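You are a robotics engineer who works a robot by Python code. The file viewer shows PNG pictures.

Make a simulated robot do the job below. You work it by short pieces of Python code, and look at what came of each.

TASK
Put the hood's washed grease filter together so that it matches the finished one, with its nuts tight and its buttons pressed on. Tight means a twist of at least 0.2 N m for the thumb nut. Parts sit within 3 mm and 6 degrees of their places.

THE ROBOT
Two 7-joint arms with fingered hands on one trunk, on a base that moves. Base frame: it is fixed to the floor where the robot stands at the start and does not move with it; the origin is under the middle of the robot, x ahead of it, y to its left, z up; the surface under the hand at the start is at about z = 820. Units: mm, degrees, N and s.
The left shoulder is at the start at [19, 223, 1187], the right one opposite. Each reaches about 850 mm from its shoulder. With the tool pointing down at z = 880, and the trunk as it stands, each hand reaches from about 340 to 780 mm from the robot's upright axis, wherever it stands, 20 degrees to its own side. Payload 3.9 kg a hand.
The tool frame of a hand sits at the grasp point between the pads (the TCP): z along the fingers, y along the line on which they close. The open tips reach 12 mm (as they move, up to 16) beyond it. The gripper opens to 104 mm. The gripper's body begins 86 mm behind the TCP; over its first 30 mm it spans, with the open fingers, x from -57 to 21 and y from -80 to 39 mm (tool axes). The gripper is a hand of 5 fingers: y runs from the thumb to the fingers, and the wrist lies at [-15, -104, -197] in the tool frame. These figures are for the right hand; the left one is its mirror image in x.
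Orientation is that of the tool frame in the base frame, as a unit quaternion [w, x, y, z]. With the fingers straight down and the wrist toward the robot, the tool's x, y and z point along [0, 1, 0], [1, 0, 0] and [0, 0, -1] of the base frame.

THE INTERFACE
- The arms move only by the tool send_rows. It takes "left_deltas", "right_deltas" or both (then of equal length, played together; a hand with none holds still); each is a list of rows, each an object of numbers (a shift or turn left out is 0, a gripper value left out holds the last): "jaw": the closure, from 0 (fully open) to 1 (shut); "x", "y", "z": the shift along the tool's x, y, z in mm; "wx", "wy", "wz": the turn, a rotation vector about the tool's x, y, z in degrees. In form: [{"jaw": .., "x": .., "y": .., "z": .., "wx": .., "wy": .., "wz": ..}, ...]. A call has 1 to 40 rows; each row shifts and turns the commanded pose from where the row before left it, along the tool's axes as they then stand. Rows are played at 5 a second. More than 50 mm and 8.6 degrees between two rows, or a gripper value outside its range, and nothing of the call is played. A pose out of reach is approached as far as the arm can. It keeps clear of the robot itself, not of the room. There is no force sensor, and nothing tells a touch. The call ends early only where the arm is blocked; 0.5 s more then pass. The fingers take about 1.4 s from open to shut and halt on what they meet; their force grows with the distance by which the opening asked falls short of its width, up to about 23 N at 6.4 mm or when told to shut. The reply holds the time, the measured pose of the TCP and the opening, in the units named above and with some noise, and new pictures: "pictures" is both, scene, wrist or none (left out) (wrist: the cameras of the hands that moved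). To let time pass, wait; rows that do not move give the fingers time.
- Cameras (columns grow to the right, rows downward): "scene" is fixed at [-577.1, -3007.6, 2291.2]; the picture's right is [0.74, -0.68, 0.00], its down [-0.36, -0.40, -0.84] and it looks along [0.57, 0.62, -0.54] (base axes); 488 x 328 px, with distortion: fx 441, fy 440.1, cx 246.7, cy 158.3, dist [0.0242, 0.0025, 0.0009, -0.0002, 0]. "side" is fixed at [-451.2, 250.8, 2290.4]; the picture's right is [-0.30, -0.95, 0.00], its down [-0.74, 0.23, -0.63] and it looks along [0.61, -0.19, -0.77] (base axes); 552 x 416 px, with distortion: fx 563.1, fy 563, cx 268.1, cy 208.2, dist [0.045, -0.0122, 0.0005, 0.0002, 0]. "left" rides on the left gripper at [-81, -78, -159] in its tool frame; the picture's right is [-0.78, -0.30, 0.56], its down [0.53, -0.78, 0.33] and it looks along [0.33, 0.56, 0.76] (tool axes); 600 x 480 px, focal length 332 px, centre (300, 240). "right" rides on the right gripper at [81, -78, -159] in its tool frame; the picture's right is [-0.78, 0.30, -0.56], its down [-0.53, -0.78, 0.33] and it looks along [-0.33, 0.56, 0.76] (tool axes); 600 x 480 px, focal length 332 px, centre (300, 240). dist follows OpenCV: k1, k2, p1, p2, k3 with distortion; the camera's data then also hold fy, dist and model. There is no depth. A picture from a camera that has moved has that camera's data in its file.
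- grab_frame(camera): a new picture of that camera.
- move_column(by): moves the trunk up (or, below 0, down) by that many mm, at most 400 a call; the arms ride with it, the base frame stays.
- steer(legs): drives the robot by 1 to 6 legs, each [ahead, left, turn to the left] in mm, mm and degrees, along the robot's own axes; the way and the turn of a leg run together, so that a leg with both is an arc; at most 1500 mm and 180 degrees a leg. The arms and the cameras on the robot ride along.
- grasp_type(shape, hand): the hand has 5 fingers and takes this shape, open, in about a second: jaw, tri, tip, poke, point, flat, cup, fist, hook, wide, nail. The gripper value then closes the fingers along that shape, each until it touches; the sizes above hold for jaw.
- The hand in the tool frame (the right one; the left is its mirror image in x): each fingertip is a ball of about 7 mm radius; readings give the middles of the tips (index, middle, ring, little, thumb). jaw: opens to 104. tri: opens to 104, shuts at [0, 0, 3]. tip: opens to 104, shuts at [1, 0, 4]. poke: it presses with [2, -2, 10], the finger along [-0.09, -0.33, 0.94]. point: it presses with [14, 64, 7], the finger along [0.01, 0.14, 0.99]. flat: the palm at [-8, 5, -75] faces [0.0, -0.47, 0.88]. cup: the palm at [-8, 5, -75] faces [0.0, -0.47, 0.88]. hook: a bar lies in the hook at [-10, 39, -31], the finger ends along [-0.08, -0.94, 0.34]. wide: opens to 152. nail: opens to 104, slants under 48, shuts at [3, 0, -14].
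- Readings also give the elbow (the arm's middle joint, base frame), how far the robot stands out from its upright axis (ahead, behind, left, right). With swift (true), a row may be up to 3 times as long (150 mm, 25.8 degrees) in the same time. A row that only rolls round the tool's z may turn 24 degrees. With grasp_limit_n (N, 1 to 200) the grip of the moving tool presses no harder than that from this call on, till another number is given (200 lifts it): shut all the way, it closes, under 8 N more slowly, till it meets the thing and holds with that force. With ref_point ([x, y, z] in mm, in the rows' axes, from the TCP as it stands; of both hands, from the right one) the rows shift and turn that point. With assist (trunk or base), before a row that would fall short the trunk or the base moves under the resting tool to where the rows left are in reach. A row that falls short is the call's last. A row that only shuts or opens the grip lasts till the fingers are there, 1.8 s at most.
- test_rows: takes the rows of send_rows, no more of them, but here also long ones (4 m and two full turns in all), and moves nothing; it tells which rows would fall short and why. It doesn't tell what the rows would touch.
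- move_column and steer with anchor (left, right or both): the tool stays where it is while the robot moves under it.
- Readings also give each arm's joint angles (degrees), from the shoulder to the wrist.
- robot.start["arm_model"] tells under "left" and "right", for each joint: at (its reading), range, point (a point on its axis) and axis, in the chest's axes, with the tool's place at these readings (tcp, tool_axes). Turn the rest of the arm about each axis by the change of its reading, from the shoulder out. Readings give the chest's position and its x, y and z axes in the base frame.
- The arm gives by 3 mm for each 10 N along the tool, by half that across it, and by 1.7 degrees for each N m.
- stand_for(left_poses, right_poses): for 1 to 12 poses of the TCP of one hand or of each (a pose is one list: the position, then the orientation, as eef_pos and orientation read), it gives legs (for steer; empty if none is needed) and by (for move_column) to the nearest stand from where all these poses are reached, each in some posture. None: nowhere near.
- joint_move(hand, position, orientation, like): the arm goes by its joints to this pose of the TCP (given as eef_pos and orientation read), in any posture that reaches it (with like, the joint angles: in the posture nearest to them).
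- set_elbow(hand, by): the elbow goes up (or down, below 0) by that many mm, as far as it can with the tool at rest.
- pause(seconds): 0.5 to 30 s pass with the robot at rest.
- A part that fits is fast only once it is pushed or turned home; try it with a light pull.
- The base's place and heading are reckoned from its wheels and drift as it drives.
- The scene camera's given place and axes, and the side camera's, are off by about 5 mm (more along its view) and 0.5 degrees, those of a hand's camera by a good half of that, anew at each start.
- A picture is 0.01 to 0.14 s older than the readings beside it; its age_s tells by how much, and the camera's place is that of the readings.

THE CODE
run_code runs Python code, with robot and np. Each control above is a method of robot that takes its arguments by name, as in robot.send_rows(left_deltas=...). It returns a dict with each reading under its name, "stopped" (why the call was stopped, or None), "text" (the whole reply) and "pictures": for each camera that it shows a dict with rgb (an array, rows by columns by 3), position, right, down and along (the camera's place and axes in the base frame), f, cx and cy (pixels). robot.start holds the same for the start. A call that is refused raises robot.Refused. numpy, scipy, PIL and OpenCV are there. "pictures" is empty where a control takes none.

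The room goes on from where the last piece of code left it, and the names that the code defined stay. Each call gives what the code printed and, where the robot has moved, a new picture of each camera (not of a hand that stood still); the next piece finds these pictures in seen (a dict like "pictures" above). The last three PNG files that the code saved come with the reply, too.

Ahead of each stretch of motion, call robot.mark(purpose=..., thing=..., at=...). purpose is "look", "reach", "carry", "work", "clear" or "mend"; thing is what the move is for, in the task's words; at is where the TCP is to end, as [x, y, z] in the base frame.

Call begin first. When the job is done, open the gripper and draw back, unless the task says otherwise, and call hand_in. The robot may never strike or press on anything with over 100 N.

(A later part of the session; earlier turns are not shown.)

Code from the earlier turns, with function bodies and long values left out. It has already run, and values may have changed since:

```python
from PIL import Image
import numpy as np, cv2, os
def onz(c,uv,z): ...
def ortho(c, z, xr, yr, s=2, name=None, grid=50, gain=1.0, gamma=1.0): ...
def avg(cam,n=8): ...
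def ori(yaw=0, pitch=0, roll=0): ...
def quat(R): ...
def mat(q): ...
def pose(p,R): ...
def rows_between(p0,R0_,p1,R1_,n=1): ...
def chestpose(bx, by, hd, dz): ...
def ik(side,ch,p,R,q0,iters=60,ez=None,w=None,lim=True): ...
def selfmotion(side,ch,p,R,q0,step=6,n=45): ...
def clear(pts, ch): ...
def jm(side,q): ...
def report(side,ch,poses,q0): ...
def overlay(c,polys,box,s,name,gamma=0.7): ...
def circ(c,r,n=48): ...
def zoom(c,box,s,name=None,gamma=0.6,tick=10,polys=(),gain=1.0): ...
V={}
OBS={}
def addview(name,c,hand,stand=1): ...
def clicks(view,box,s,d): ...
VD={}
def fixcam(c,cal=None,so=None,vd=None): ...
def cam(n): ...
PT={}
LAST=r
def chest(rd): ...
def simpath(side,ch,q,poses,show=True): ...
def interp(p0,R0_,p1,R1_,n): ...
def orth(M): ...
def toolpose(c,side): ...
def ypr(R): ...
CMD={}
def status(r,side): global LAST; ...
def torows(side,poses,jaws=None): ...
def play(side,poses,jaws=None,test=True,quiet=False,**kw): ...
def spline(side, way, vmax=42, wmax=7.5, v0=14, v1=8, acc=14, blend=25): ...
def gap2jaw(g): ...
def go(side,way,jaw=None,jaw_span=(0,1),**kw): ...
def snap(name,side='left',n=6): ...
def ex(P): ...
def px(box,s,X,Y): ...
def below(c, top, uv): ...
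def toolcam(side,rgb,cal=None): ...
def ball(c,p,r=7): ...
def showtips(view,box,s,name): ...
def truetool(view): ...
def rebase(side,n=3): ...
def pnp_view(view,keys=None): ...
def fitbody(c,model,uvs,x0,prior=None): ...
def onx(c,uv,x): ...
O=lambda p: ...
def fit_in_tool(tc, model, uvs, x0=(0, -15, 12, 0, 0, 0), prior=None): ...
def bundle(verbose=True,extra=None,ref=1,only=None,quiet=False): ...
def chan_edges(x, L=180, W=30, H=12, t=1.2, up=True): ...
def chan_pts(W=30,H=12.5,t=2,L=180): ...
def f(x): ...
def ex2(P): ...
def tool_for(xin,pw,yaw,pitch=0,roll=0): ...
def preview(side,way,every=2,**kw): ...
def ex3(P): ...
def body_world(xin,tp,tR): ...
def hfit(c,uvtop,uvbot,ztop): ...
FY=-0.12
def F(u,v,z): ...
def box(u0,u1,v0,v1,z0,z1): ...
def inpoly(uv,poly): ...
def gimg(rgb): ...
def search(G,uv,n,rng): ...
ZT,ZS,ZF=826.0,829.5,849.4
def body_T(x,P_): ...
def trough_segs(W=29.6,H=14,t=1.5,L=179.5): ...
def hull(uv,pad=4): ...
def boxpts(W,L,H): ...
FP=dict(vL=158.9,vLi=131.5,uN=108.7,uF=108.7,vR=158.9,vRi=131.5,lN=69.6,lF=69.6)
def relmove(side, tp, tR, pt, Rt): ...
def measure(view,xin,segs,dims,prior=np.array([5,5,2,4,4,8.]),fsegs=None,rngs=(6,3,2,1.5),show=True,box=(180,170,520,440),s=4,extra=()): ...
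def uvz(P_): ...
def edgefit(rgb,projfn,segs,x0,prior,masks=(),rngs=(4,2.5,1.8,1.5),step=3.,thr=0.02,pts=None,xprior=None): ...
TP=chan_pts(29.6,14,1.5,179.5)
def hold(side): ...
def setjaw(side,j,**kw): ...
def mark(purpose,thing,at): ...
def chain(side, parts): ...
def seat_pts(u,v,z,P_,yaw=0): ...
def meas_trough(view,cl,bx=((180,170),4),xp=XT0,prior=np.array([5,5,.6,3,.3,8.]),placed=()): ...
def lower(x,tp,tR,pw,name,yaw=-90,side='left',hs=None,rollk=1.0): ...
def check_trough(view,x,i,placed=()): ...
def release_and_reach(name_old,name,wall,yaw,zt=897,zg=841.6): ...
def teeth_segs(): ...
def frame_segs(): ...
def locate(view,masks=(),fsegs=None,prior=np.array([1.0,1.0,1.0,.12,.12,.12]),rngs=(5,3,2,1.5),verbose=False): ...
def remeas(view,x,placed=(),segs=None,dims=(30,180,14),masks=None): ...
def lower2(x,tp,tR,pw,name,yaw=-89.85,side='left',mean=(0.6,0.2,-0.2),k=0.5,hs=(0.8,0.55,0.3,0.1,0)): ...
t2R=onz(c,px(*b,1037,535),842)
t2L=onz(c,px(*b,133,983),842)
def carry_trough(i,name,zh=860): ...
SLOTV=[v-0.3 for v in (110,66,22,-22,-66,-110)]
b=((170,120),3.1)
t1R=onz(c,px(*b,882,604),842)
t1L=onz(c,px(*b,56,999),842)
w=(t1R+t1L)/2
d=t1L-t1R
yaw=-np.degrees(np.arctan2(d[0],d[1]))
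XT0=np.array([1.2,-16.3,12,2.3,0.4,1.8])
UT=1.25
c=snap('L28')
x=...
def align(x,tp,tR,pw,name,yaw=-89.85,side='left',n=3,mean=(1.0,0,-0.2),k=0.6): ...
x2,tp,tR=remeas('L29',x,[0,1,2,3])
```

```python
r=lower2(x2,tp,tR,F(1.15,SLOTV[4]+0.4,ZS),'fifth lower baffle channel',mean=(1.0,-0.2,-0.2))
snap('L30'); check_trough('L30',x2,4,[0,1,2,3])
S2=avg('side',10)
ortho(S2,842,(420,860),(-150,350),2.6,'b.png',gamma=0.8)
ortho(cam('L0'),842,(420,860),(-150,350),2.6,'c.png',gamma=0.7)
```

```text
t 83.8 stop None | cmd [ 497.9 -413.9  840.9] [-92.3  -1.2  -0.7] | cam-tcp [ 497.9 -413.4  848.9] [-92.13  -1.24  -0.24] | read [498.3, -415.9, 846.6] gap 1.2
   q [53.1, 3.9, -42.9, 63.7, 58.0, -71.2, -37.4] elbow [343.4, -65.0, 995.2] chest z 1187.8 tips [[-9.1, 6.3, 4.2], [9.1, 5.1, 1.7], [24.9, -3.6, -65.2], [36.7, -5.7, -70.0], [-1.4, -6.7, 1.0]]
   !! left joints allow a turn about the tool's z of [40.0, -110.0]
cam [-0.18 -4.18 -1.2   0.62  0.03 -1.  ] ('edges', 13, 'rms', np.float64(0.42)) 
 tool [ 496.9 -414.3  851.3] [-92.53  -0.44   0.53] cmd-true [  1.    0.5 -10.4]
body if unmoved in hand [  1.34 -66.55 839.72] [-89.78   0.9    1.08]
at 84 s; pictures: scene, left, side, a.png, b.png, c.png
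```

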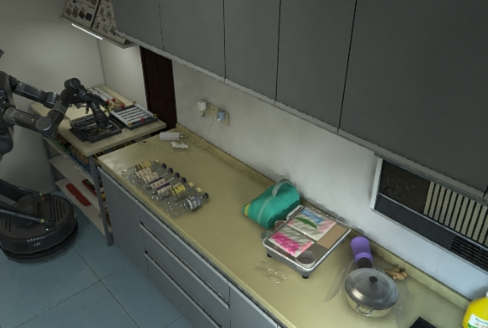

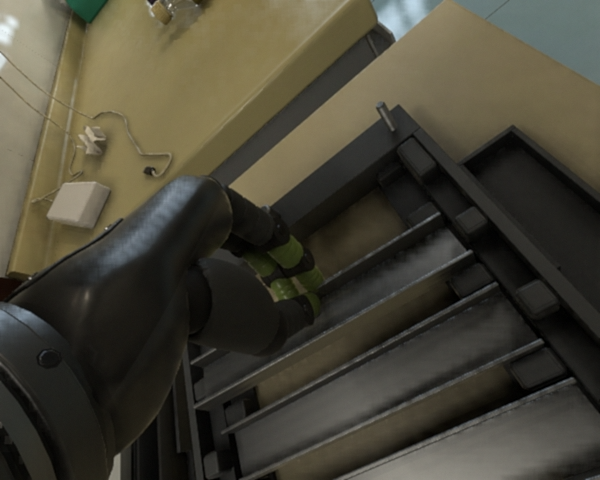

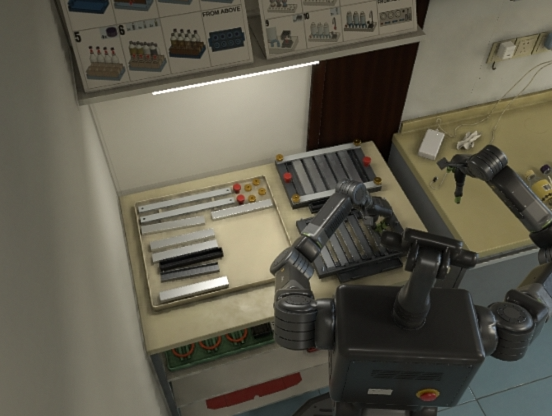

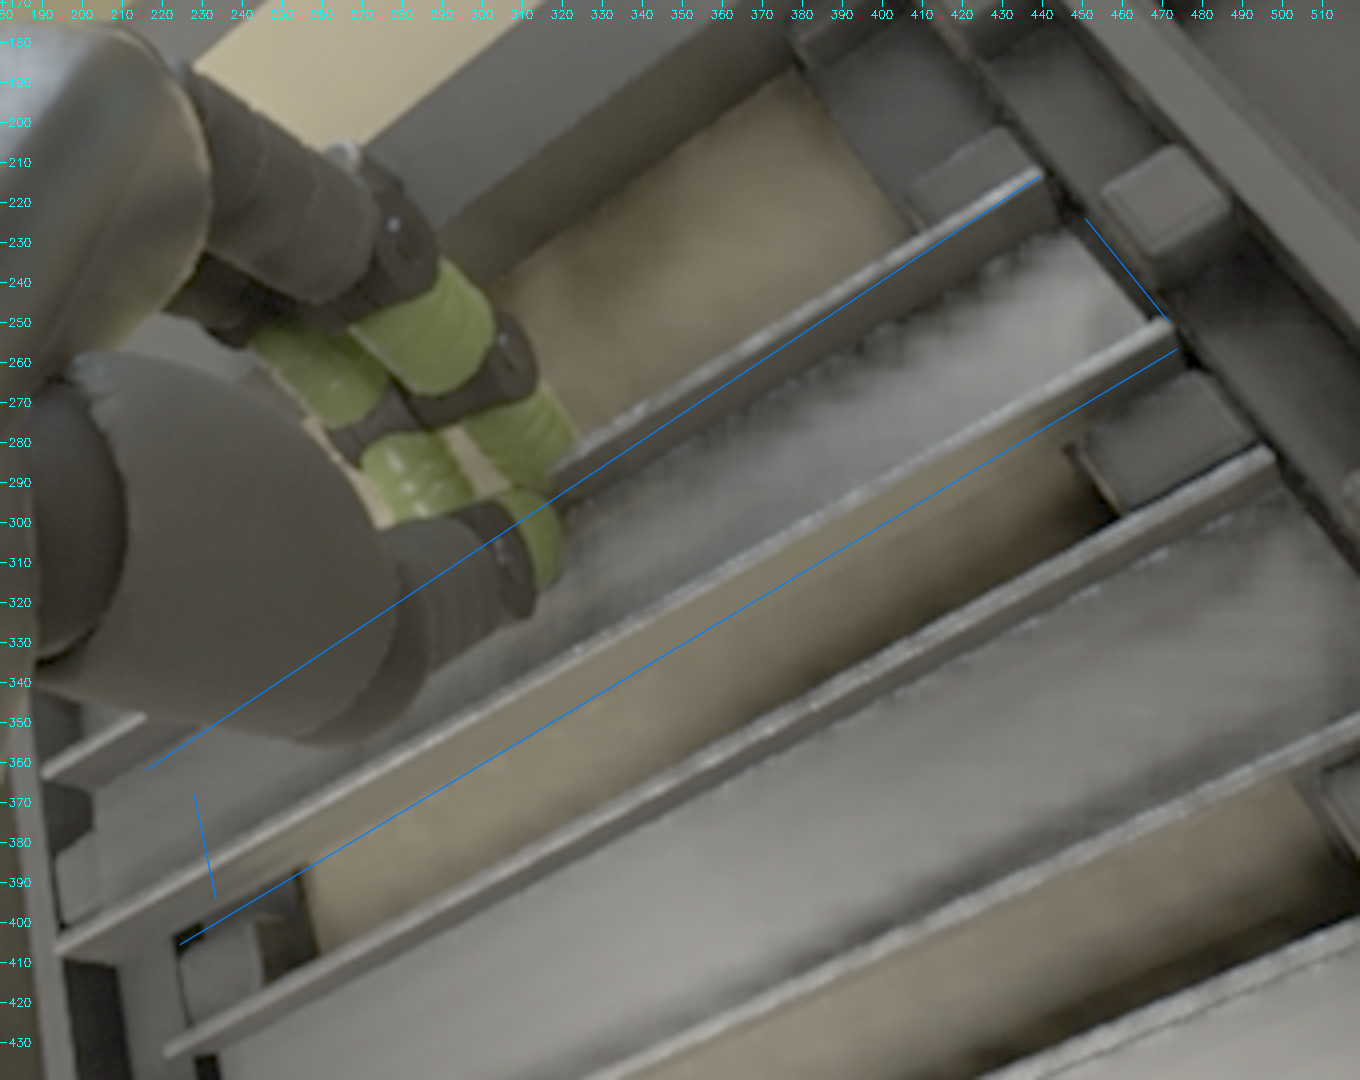

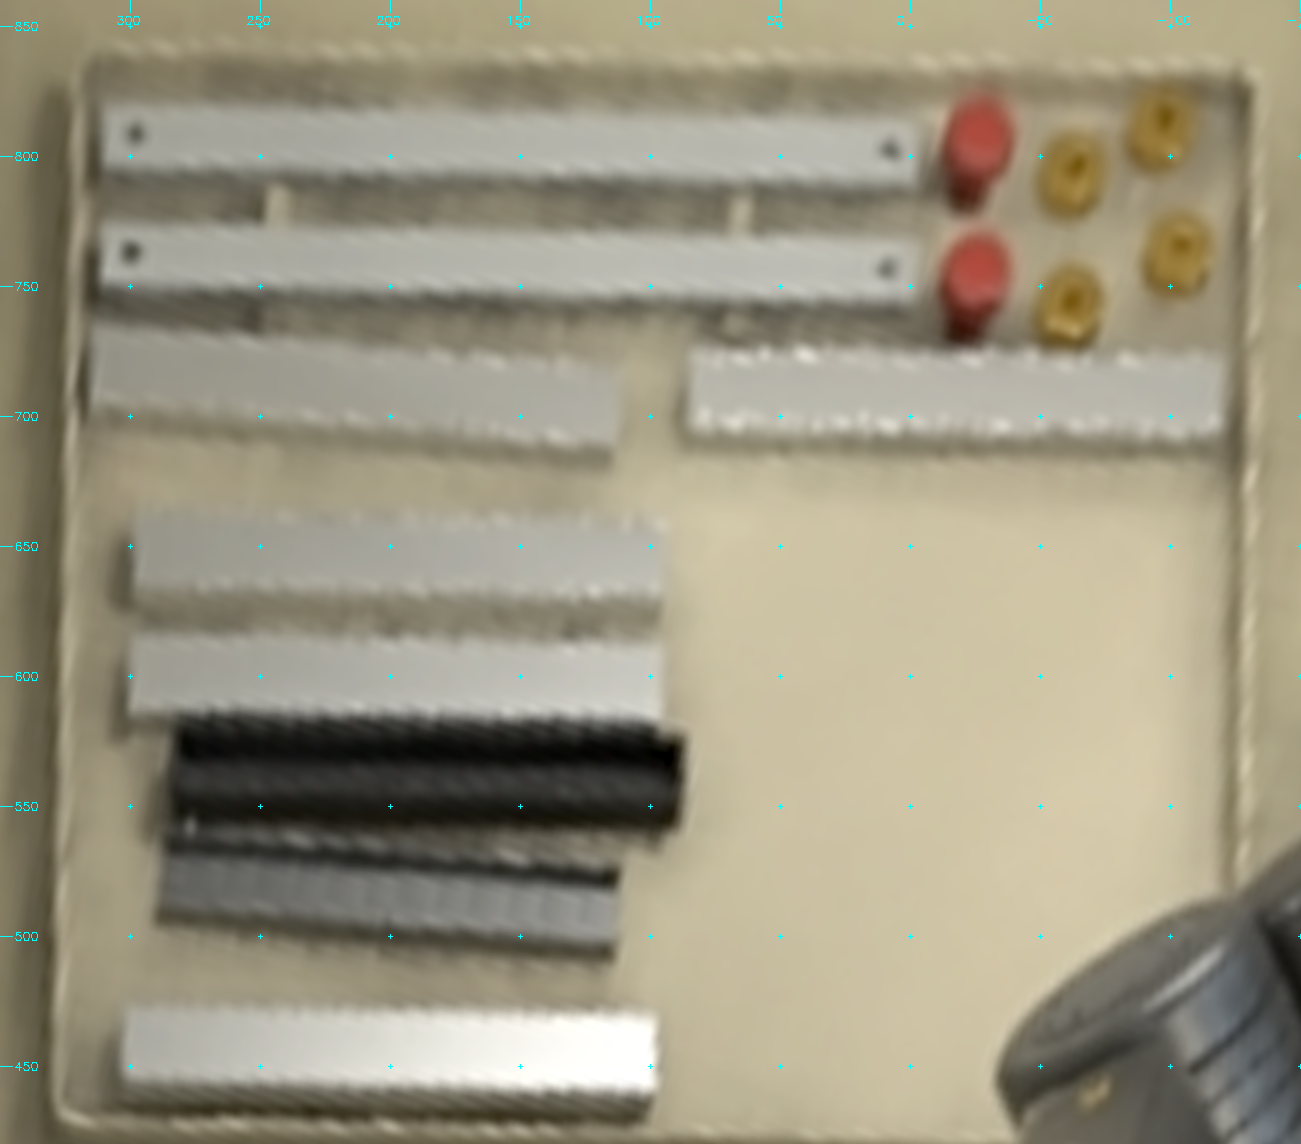

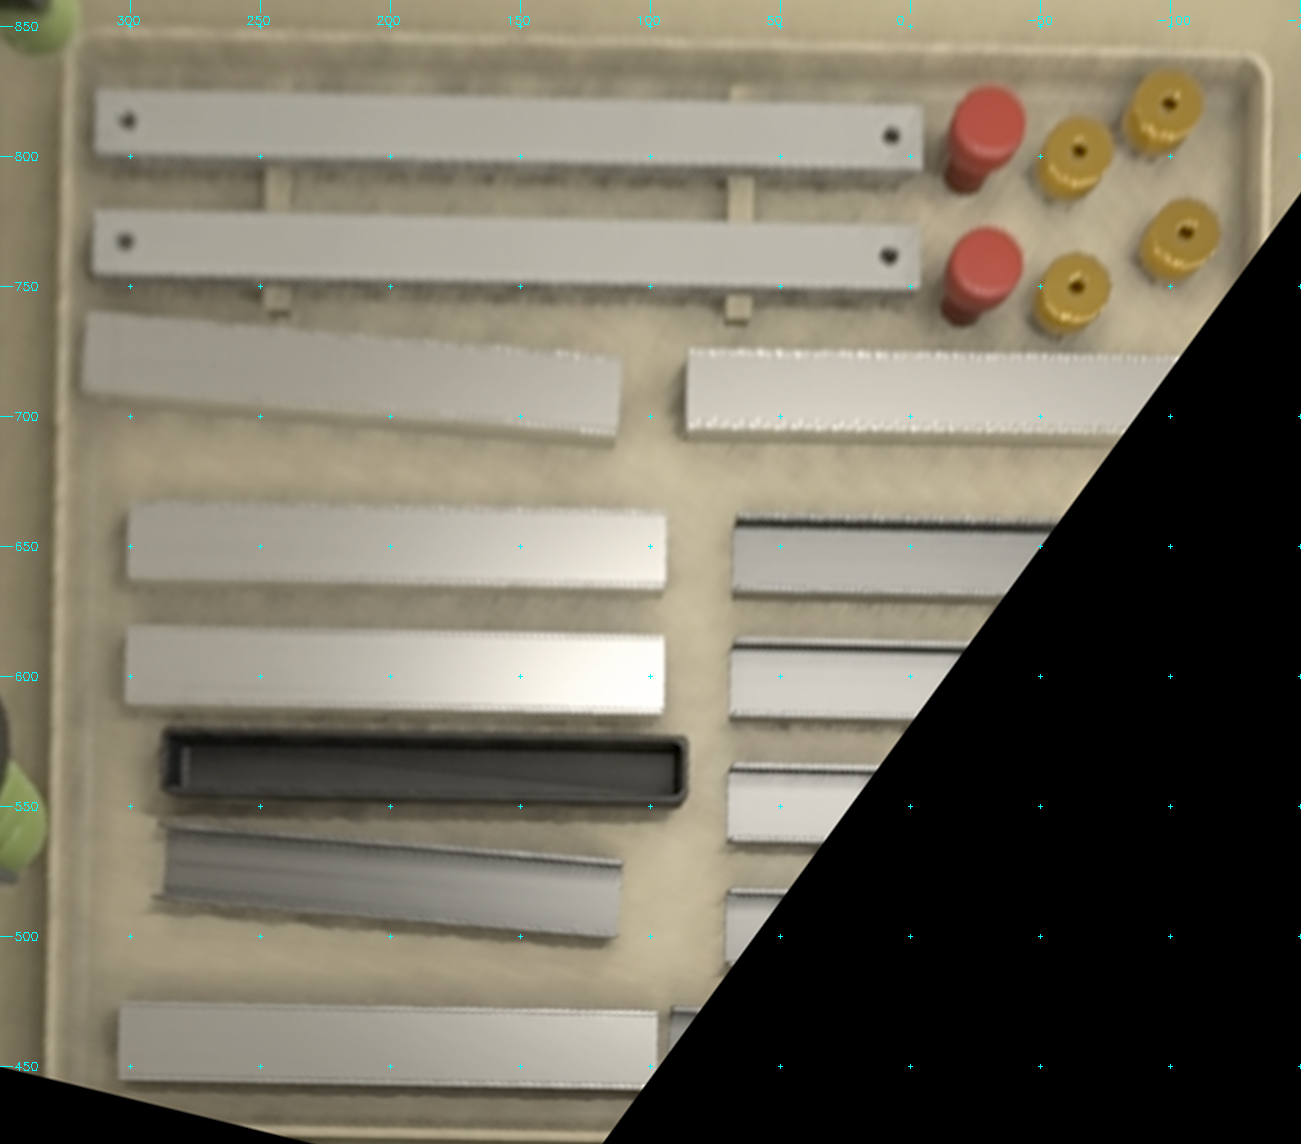

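```python
VD['L30']=np.array([0,0,0,-.33,-.1,.08])
xx,tp,tR=meas_trough('L30',dict(LNo=(55,957),LFo=(41,772),LFf=(92,790),RFo=(1035,166),RFf=(1071,229),RNo=(1172,329)),xp=x2,prior=np.array([3,3,2,6,8,4.]),placed=[0,1,2,3])
print([uvz(body_T(xx,[TP[k]])[0]@tR.T+tp).tolist() for k in ['RNb','RFb','LNb','LFb']])
ims=[]
for v in ('L15','L19','L24','L28','L30'):
    ims.append(np.vstack([ortho(cam(v),848.2,(570,612),(-430,-220),6,None,grid=10,gamma=0.5)]))
Image.fromarray(np.vstack(ims)).save('b.png')
```

```text
in hand [  1.73 -16.24   9.15   5.84   5.76  -3.  ] [(37, -0.44), (34, 0.15), (57, -0.3), (65, 0.11), (38, 0.66), (9, 0.44), (5, -0.05), (4, -0.24), [0.0, -0.2, -0.1, -0.7, 1.0, 0.4, 0.4, -0.0, -2.8, -2.3, 0.5, -0.3]]
cam [-0.44 -4.13 -1.12  0.61 -0.05 -1.  ] ('edges', 12, 'rms', np.float64(0.41)) 
 tool [ 497.  -414.4  851.3] [-92.57  -0.41   0.47] cmd-true [  0.9   0.5 -10.3]
body [  2.54 -65.61 842.02] [-89.23   5.24   6.38]
near end gap line [[-86.89, -51.35, 833.43], [-86.43, -80.83, 830.73]]
[[-86.89, -51.35, 833.43], [-86.43, -80.83, 830.73], [91.51, -50.39, 853.3], [91.97, -79.86, 850.6]]
at 84 s; pictures: a.png, b.png
```

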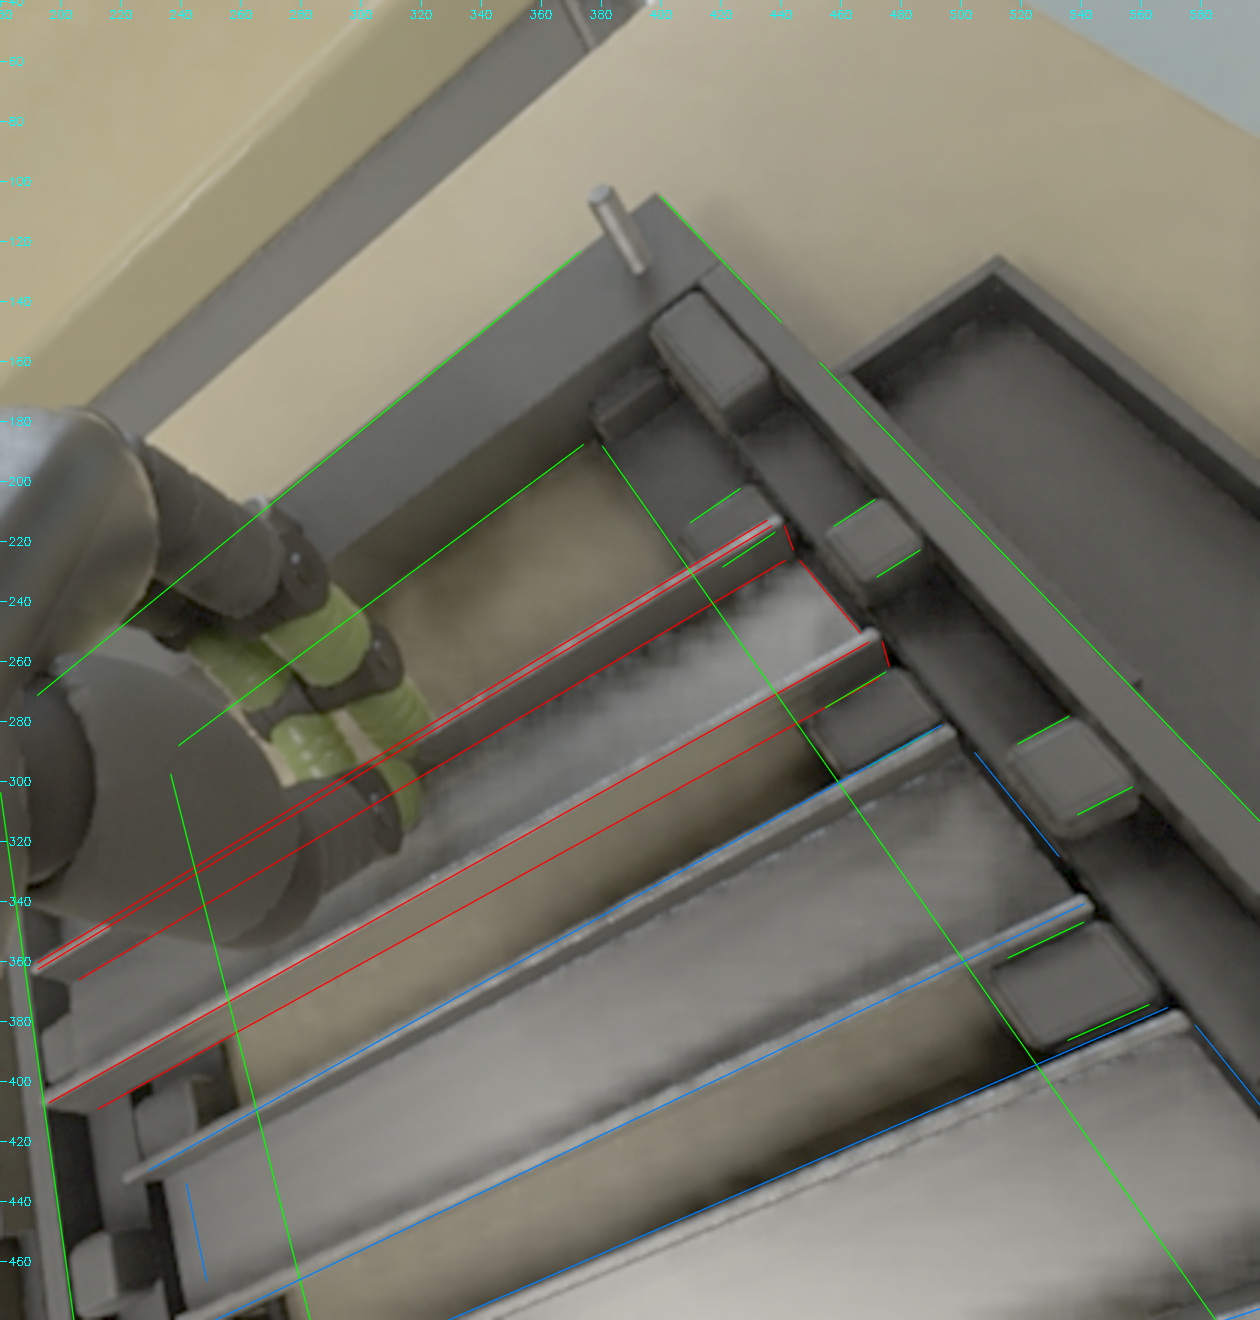

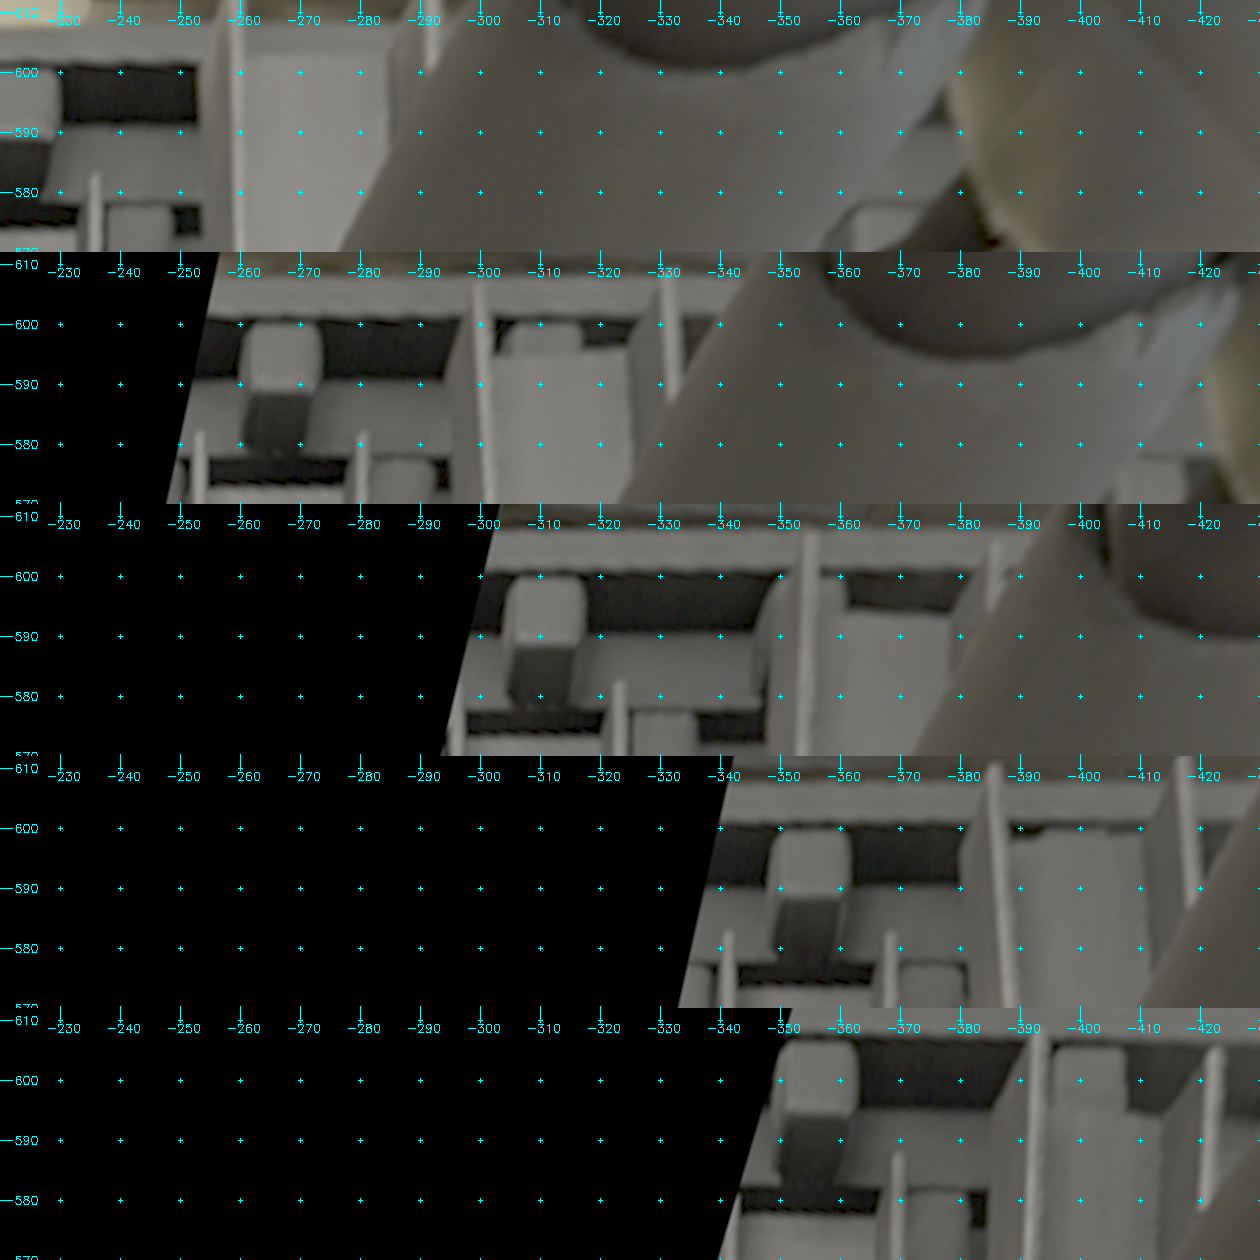

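```python
p,R=hold('left'); mark('mend','fifth lower baffle channel',p+[-1,0,0])
r=play('left',[(p+[0,0,7.5],R),(p+[-1.8,0,7.5],R),(p+[-1.8,0,5.5],R),(p+[-1.4,0,3],R),(p+[-1.0,0,1.2],R),(p+[-0.9,0,0],R)])
snap('L31'); check_trough('L31',x2,4,[0,1,2,3])
```

```text
t 85.1 stop None | cmd [ 497.  -413.9  840.9] [-92.3  -1.2  -0.7] | cam-tcp [ 497.7 -414.1  844.8] [-92.21  -1.08  -0.42] | read [497.6, -413.0, 842.4] gap 1.8
   q [52.7, 4.0, -42.9, 64.0, 57.9, -71.2, -37.3] elbow [341.1, -63.4, 992.6] chest z 1188.4 tips [[-7.3, 5.7, 2.6], [9.8, 4.8, 2.8], [24.9, -3.6, -65.2], [36.7, -5.7, -70.0], [-0.2, -6.0, 2.2]]
   !! left joints allow a turn about the tool's z of [40.0, -110.0]
cam [-0.55 -3.01 -2.31  0.71 -0.26 -0.83] ('edges', 12, 'rms', np.float64(0.35)) 
 tool [ 496.6 -413.   847.2] [-9.253e+01 -1.100e-01  5.000e-02] cmd-true [ 0.3 -0.9 -6.3]
body if unmoved in hand [  0.96 -65.11 835.71] [-89.79   1.25   0.61]
at 85 s; pictures: scene, left, side, a.png
```

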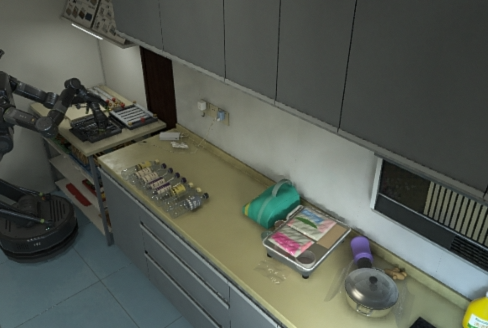

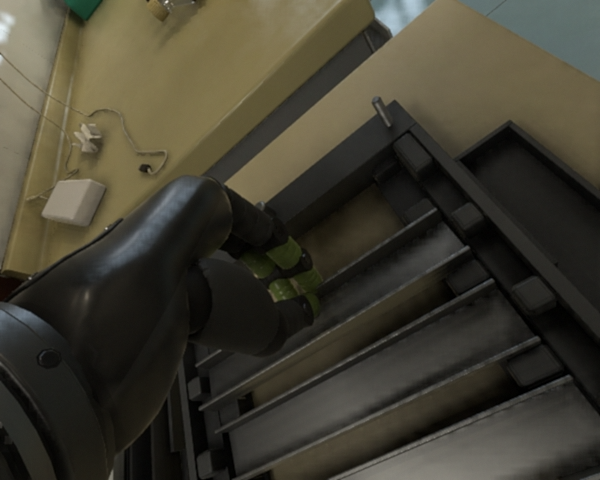

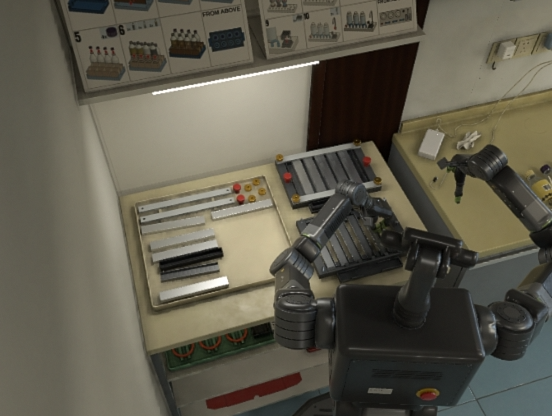

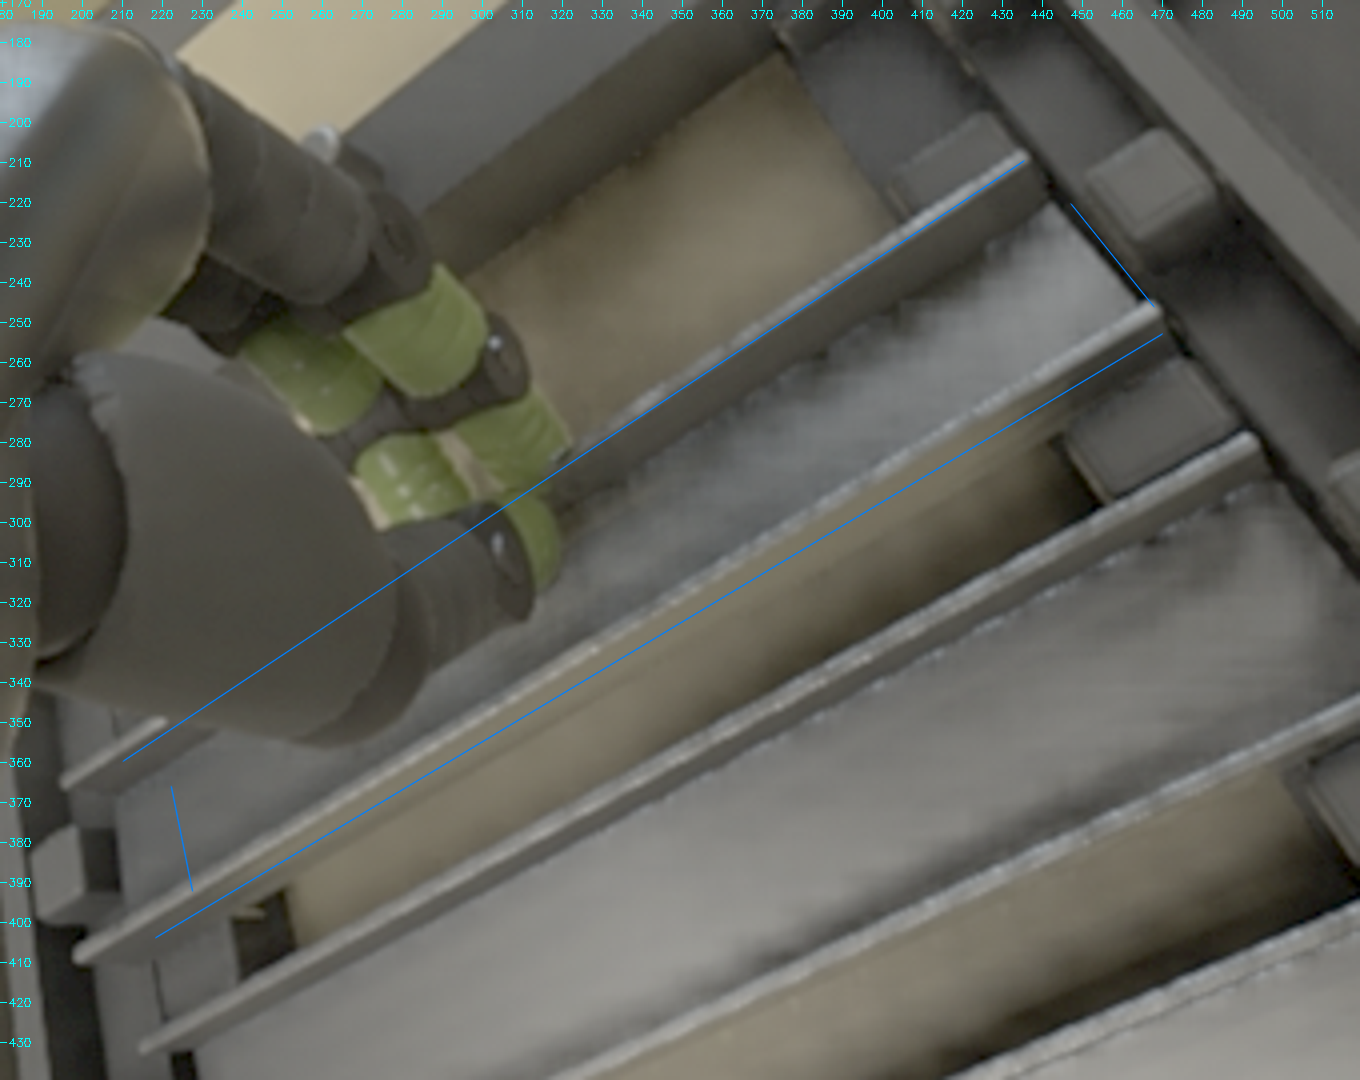

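```python
p,R=hold('left'); mark('mend','fifth lower baffle channel',p+[-2,0,0])
r=play('left',[(p+[0,0,3.6],R),(p+[-2.2,0,3.6],R),(p+[-2.2,0,2],R),(p+[-2.0,0,0],R)])
def base_segs():
    p=FP
    return [(F(-106,p['vL'],ZF),F(106,p['vL'],ZF)),(F(-66,p['vLi'],ZF),F(66,p['vLi'],ZF)),(F(-p['uN'],108,ZF),F(-p['uN'],157,ZF)),(F(-p['uN'],-157,ZF),F(-p['uN'],-112,ZF)),
            (F(-90,-p['vR'],ZF),F(90,-p['vR'],ZF)),(F(-66,-p['vRi'],ZT),F(66,-p['vRi'],ZT)),(F(-p['lN'],-128,ZS),F(-p['lN'],128,ZS)),(F(-p['uN'],-100,ZF),F(-p['uN'],100,ZF))]
snap('L32'); check_trough('L32',x2,4,[0,1,2,3])
```

```text
t 86.3 stop None | cmd [ 495.  -413.9  840.9] [-92.3  -1.2  -0.7] | cam-tcp [ 495.5 -413.   840.4] [-92.09  -0.88  -0.42] | read [495.5, -414.4, 838.8] gap 1.7
   q [52.3, 4.0, -43.1, 64.3, 57.6, -71.0, -37.1] elbow [337.9, -61.9, 989.7] chest z 1187.5 tips [[-7.3, 5.7, 2.6], [9.8, 4.8, 2.8], [25.9, -4.5, -65.8], [36.7, -5.7, -70.0], [-0.2, -6.0, 2.2]]
   !! left joints allow a turn about the tool's z of [40.0, -110.0]
cam [ 0.32 -0.58 -0.52 -0.29 -0.09 -0.09] ('edges', 10, 'rms', np.float64(0.28)) 
 tool [ 494.1 -413.8  840.9] [-92.34  -1.03  -0.52] cmd-true [ 0.9 -0.1  0. ]
body if unmoved in hand [ -1.8  -66.08 829.15] [-89.61   0.36  -0.  ]
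at 86 s; pictures: scene, left, side, a.png
```

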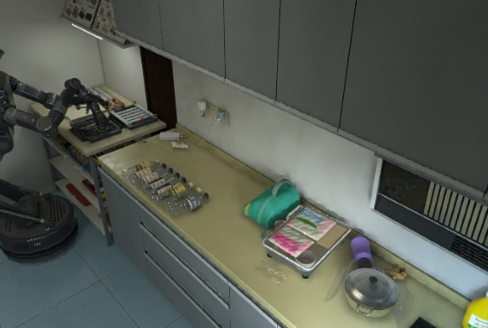

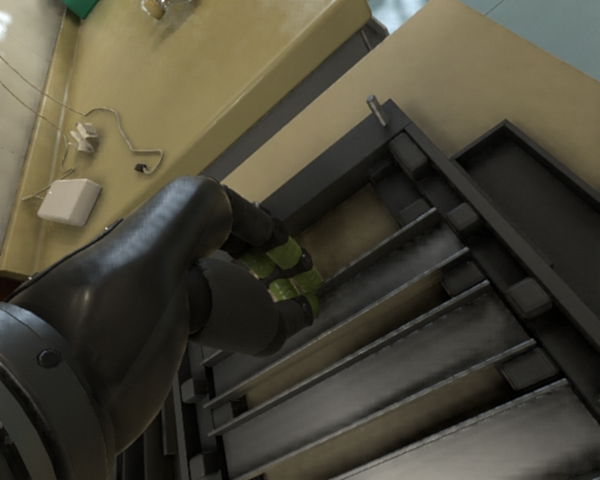

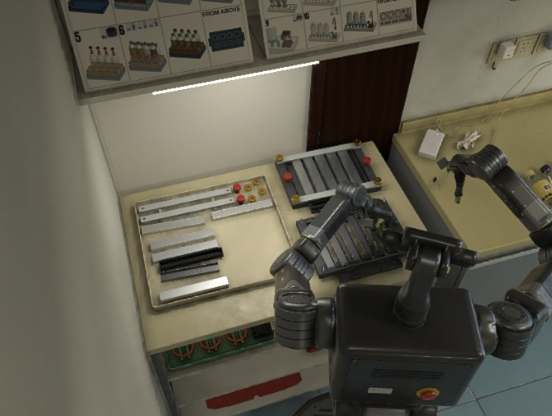

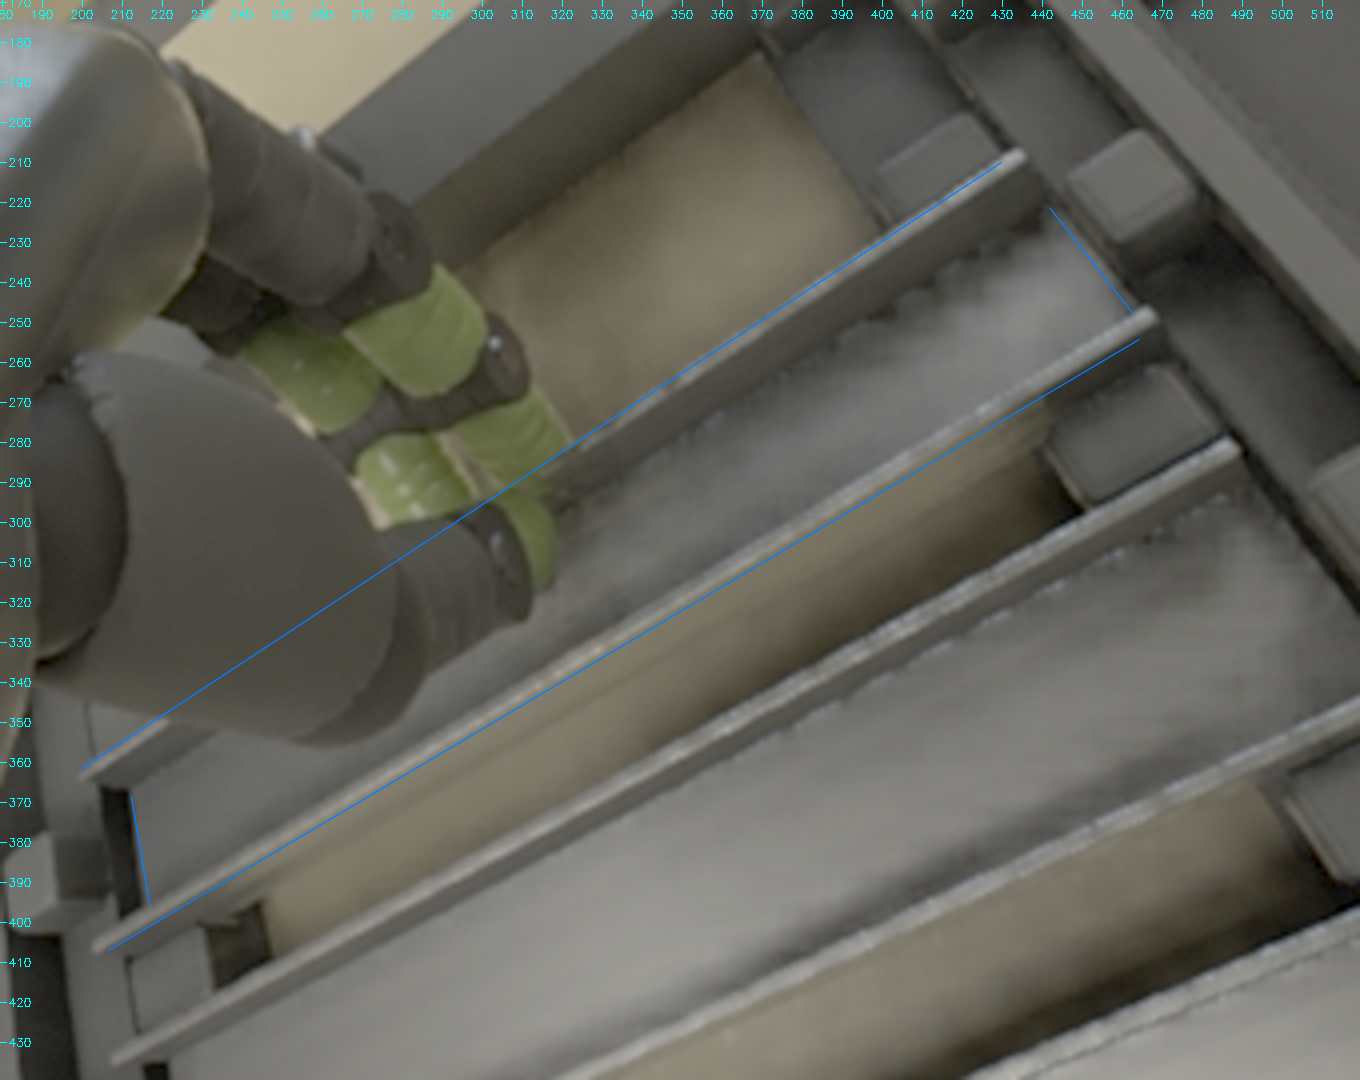

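```python
tc=toolcam('left',V['L14']['rgb']); print(V['L14']['rd']['left_fingertips'])
def fgrid(x,col=(255,255,0)):
    g=[]
    for y in range(0,61,10): g.append((np.array([[x,y,-40],[x,y,10]]),col))
    for z in range(-40,11,10): g.append((np.array([[x,0,z],[x,60,z]]),col if z else (255,0,0)))
    return g
tips=V['L14']['rd']['left_fingertips']
a=zoom(tc,(225,200,335,320),6,None,polys=fgrid(8.8)+[(ball(tc,tips[1]),(0,0,255))]); b_=zoom(tc,(225,200,335,320),6,None,polys=fgrid(-8.2)+[(ball(tc,tips[0]),(0,0,255))])
Image.fromarray(np.hstack([a,b_])).save('a.png')
for x_ in (-15,-16.5,-18): print(x_,'DIP pin',onx(tc,(303.5,248),x_).round(1),'PIP pin',onx(tc,(277.5,221),x_).round(1))
for x_ in (-7,-8.5,-10): print(x_,'IP pin',onx(tc,(311,326),x_).round(1))
print('mid DIP',onx(tc,(273,265),8.8).round(1),'index DIP',onx(tc,(293,256),-8.2).round(1))
```

```text
[[-8.1, 13.5, 3.3], [8.8, 12.9, 4.0], [25.0, -7.4, -55.8], [37.9, -8.0, -61.8], [0.3, -14.6, 3.0]]
-15 DIP pin [-15.   19.9 -13.4] PIP pin [-15.   30.8 -34. ]
-16.5 DIP pin [-16.5  17.5 -16.9] PIP pin [-16.5  28.2 -37.1]
-18 DIP pin [-18.   15.2 -20.3] PIP pin [-18.   25.6 -40.1]
-7 IP pin [ -7.  -27.3 -21.3]
-8.5 IP pin [ -8.5 -28.4 -24.3]
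-10 IP pin [-10.  -29.6 -27.2]
mid DIP [  8.8  22.8 -12.3] index DIP [ -8.2  17.3 -16.3]
at 86 s; pictures: a.png
```

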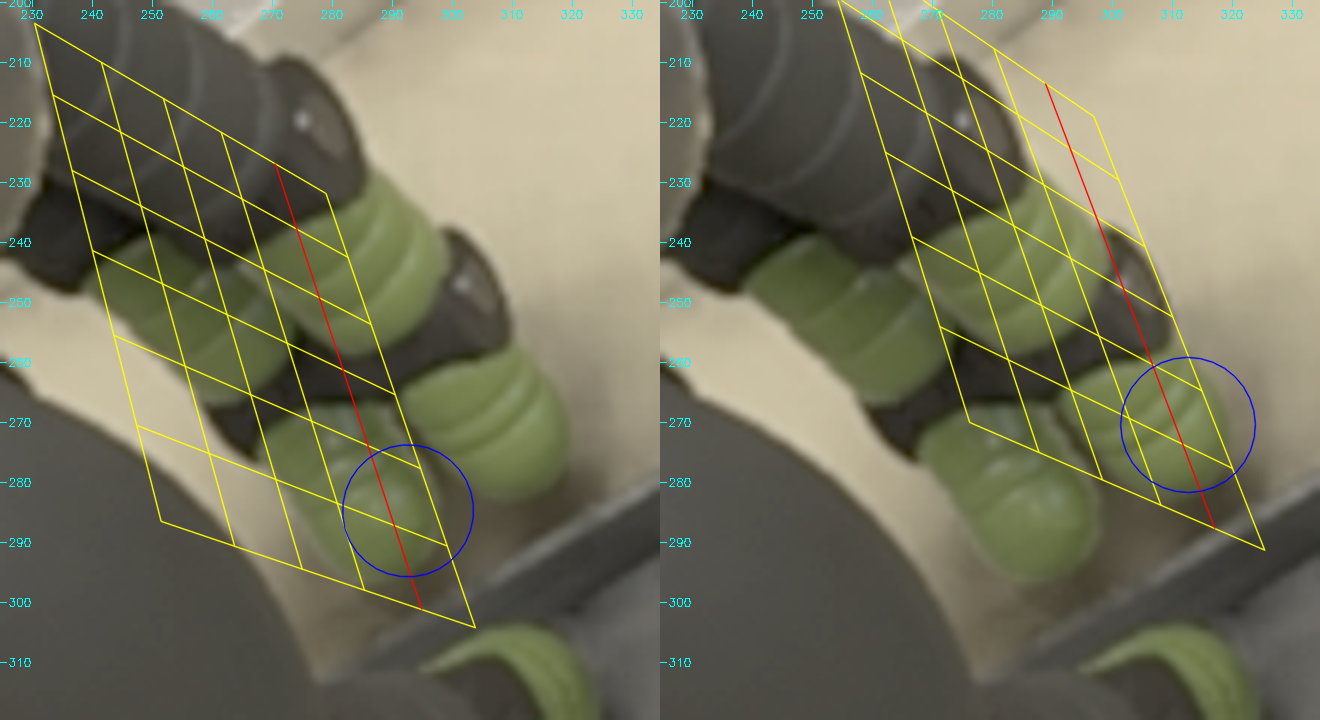

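```python
p,R=hold('left')
way=[(np.r_[p[:2],897],R),([504,202,895],ori(-4.5,-4)),([504,202,866],ori(-4.5,-4))]
preview('left',way,every=2)
```

```text
[ 495. -414.  855.] -92.0 [ 53.   4. -43.  65.  58. -73. -36.] 0.0 [343. -64. 994.]
[ 496. -375.  896.] -87.0 [ 52.  11. -40.  79.  57. -78. -26.] 0.0 [350. -26. 991.]
[ 497. -293.  897.] -75.0 [ 44.  23. -36.  96.  54. -79. -14.] 0.0 [332.  50. 969.]
[ 498. -210.  896.] -63.0 [ 35.  33. -29. 108.  52. -79.  -5.] 0.0 [304. 121. 962.]
[ 499. -128.  896.] -52.0 [ 24.  44. -19. 116.  51. -76.   3.] 0.0 [267. 187. 971.]
[500. -46. 896.] -40.0 [ 10.  53.  -6. 121.  52. -71.   9.] 0.0 [222. 245. 993.]
[502.  36. 896.] -28.0 [ -9.  58.  12. 121.  53. -66.  14.] 0.0 [ 173.  284. 1018.]
[503. 118. 895.] -16.0 [-23.  55.  29. 119.  53. -65.  14.] 0.0 [ 129.  294. 1018.]
[504. 194. 892.] -6.0 [-28.  51.  39. 114.  52. -65.  12.] 0.0 [ 102.  292. 1010.]
[504. 202. 866.] -4.0 [-28.  49.  37. 112.  50. -62.  11.] 0.0 [  95.  286. 1002.]
at 86 s; pictures: none, as the robot has not moved
```

```python
def summ(side,way,q=None,start=None,**kw):
    keep=CMD[side]
    if start is not None: CMD[side]=start
    ps=spline(side,way,**kw); CMD[side]=keep
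    out=simpath(side,chest(LAST),np.array(LAST[side+'_joint angles'] if q is None else q),ps); E=np.array([o[2][3] for o in out])
    cl=np.array([clear(o[2],chest(LAST)) for o in out]).min(0)
    print('rows',len(ps),'max y',E[:,1].max().round(),'end',E[-1].round(),'clear wall,table,chest',cl.round(),'jm',min(jm(side,o[0]) for o in out).round(),'err',max(o[1] for o in out).round(1),out[-1][0].round())
    return out[-1][0],ps[-1]
end=[([504,202,895],ori(-4.5,-4)),([504,202,866],ori(-4.5,-4))]
for mid in [[([560,-100,897],ori(-48,-3))],[([620,-100,897],ori(-48,-3))],[([560,-100,897],ori(-70,-3))],[([560,-100,897],ori(-20,-3))],[([620,50,897],ori(-30,-3))],[([600,150,897],ori(-10,-3))],[([560,-100,950],ori(-48,-3))]]:
    print(mid[0][0],ypr(mid[0][1])[0].round(),end=' '); summ('left',[(np.r_[p[:2],897],R)]+mid+end,blend=[20,80,20])
s=selfmotion('left',chest(LAST),[504,202,842],ori(-4.5,-4),np.array([-28,49,37,112,50,-62,11.]))
for q_,pts in s[::3]:
    if jm('left',q_)>0: print(q_.round(),pts[3].round(),np.round(clear(pts,chest(LAST))))
```

```text
[560, -100, 897] -48.0 rows 19 max y 293.0 end [  95.  285. 1000.] clear wall,table,chest [17. 56. 52.] jm 27.0 err 0.0 [-27.  49.  37. 112.  50. -62.  11.]
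[620, -100, 897] -48.0 rows 20 max y 295.0 end [  95.  287. 1002.] clear wall,table,chest [15. 67. 52.] jm 27.0 err 0.0 [-28.  50.  37. 112.  50. -62.  12.]
[560, -100, 897] -70.0 rows 20 max y 293.0 end [ 96. 282. 996.] clear wall,table,chest [17. 65. 52.] jm 27.0 err 0.0 [-26.  48.  37. 112.  49. -63.  10.]
[560, -100, 897] -20.0 rows 21 max y 295.0 end [  95.  290. 1007.] clear wall,table,chest [15. 44. 52.] jm 25.0 err 0.0 [-29.  50.  37. 112.  50. -61.  12.]
[620, 50, 897] -30.0 rows 20 max y 294.0 end [  95.  285. 1000.] clear wall,table,chest [16. 61. 52.] jm 27.0 err 0.0 [-27.  49.  37. 112.  50. -62.  11.]
[600, 150, 897] -10.0 rows 20 max y 293.0 end [ 96. 284. 999.] clear wall,table,chest [17. 56. 52.] jm 27.0 err 0.0 [-27.  49.  37. 112.  50. -63.  11.]
[560, -100, 950] -48.0 rows 20 max y 286.0 end [ 97. 275. 986.] clear wall,table,chest [24. 68. 52.] jm 27.0 err 0.0 [-24.  47.  37. 112.  49. -65.   9.]
[-59.  70.  40. 109.  49. -36.  37.] [ 122.  336. 1127.] [-26. 116. 206.]
[-47.  64.  35. 109.  50. -43.  28.] [ 108.  328. 1089.] [-18. 116. 199.]
[-37.  57.  33. 109.  50. -50.  19.] [  96.  310. 1042.] [  0. 116. 186.]
[-27.  48.  34. 109.  48. -59.  10.] [ 92. 281. 994.] [ 29. 105. 169.]
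[-18.  39.  37. 109.  45. -67.   1.] [ 96. 242. 950.] [ 68.  88. 148.]
[-10.  30.  41. 109.  40. -75.  -8.] [110. 196. 914.] [ 84.  72. 125.]
[ -2.  22.  45. 109.  35. -82. -17.] [131. 148. 890.] [ 84.  55. 102.]
[  6.  15.  51. 109.  28. -88. -27.] [160.  99. 878.] [84. 39. 80.]
[ 15.   9.  57. 109.  21. -93. -37.] [192.  53. 878.] [84. 29. 61.]
[ 24.   4.  64. 109.  13. -96. -47.] [226.  13. 889.] [84. 17. 45.]
[ 33.   1.  72. 109.   6. -98. -58.] [261. -21. 910.] [84.  9. 34.]
[ 42.  -2.  79. 109.  -2. -98. -68.] [295. -47. 939.] [84. 25. 35.]
[ 52.  -3.  87. 109. -10. -97. -78.] [327. -66. 976.] [84. 61. 43.]
[ 61.  -3.  95. 109. -18. -95. -88.] [ 356.  -75. 1018.] [ 84. 103.  56.]
[ 71.  -1. 103. 109. -25. -91. -98.] [ 381.  -75. 1066.] [ 84. 116.  69.]
[  80.    2.  111.  109.  -32.  -86. -108.] [ 400.  -64. 1116.] [ 84. 116.  81.]
[  90.    6.  119.  110.  -37.  -79. -117.] [ 412.  -44. 1167.] [ 84. 116.  92.]
[  99.   12.  125.  110.  -42.  -72. -126.] [ 415.  -13. 1215.] [ 84. 116. 102.]
[ 108.   19.  132.  110.  -46.  -64. -135.] [ 410.   27. 1258.] [ 84. 116. 113.]
at 86 s; pictures: none, as the robot has not moved
```

```python
from PIL import Image
s=avg('side',8); l=avg('left',4)
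Image.fromarray(s['rgb']).resize((552*2,416*2),Image.LANCZOS).save('a.png')
Image.fromarray(l['rgb']).resize((1200,960),Image.LANCZOS).save('b.png')
print(list(V.keys())); print(LAST['text'])
print(PT.keys())
```

```text
['L0', 'R0', 'L1', 'R1', 'L2', 'L3', 'L4', 'L5', 'L6', 'L7', 'L8', 'L9', 'L10', 'L11', 'L12', 'L13', 'L14', 'L15', 'L16', 'L17', 'L18', 'L19', 'L20', 'L21', 'L22', 'L23', 'L24', 'L25', 'L26', 'L27', 'L28', 'L29', 'L30', 'L31', 'L32']
t: 86.3
left_eef_pos: [495.5, -414.4, 838.8]
left_orientation: [0.009, 1.0, -0.02, -0.005]
left_finger_gap: 1.7
left_shape: tri
left_fingertips: [[-7.3, 5.7, 2.6], [9.8, 4.8, 2.8], [25.9, -4.5, -65.8], [36.7, -5.7, -70.0], [-0.2, -6.0, 2.2]]
left_joint angles: [52.3, 4.0, -43.1, 64.3, 57.6, -71.0, -37.1]
left_elbow: [337.9, -61.9, 989.7]
right_eef_pos: [426.3, -586.7, 1076.6]
right_orientation: [-0.001, 0.818, 0.575, 0.001]
right_finger_gap: 103.7
right_shape: jaw
right_fingertips: [[5.0, 57.6, 3.2], [-11.5, 58.8, 4.2], [-27.8, 58.2, -0.1], [-43.2, 57.3, -18.5], [0.2, -59.0, 2.3]]
right_joint angles: [74.9, 44.3, -49.9, 102.8, -125.2, 94.4, -136.3]
right_elbow: [88.7, -690.1, 1128.7]
left joints allow a turn about the tool's z of: [40.0, -110.0]
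trunk travel left (down, up): [-302.0, 89.0]
robot x, y, heading: [-3.0, -189.3, -19.7]
stands out: [616.0, 365.0, 309.0, 523.0]
chest position: [-21.6, -182.3, 1187.5]
chest axes: [[0.9405, -0.3382, -0.0321], [0.3384, 0.941, 0.0014], [0.0297, -0.0122, 0.9995]]
dict_keys(['b1', 'b2', 'c1LF', 'c1RF', 'c1RN', 'cFL', 'fFL', 'fNL', 'fbL', 'fcNL', 'hF', 'hN', 'jL', 'jR', 'lt1', 'lt2', 'lt3', 'lt5', 'n1', 'n2', 'n3', 'n4', 'pegL', 'sFL', 't2RF', 't2RN', 't3RF', 't3RN', 't4LF', 't4RF', 't4RN', 't5LF', 't5LN', 't5RF', 't5RN', 'ut1', 'ut2', 'ut3', 'ut4', 't3LF', 't4LN', 'cNR', 'fNR', 'pegR', 'sFR', 'sNL', 'sNR', 't2LF'])
at 86 s; pictures: a.png, b.png
```

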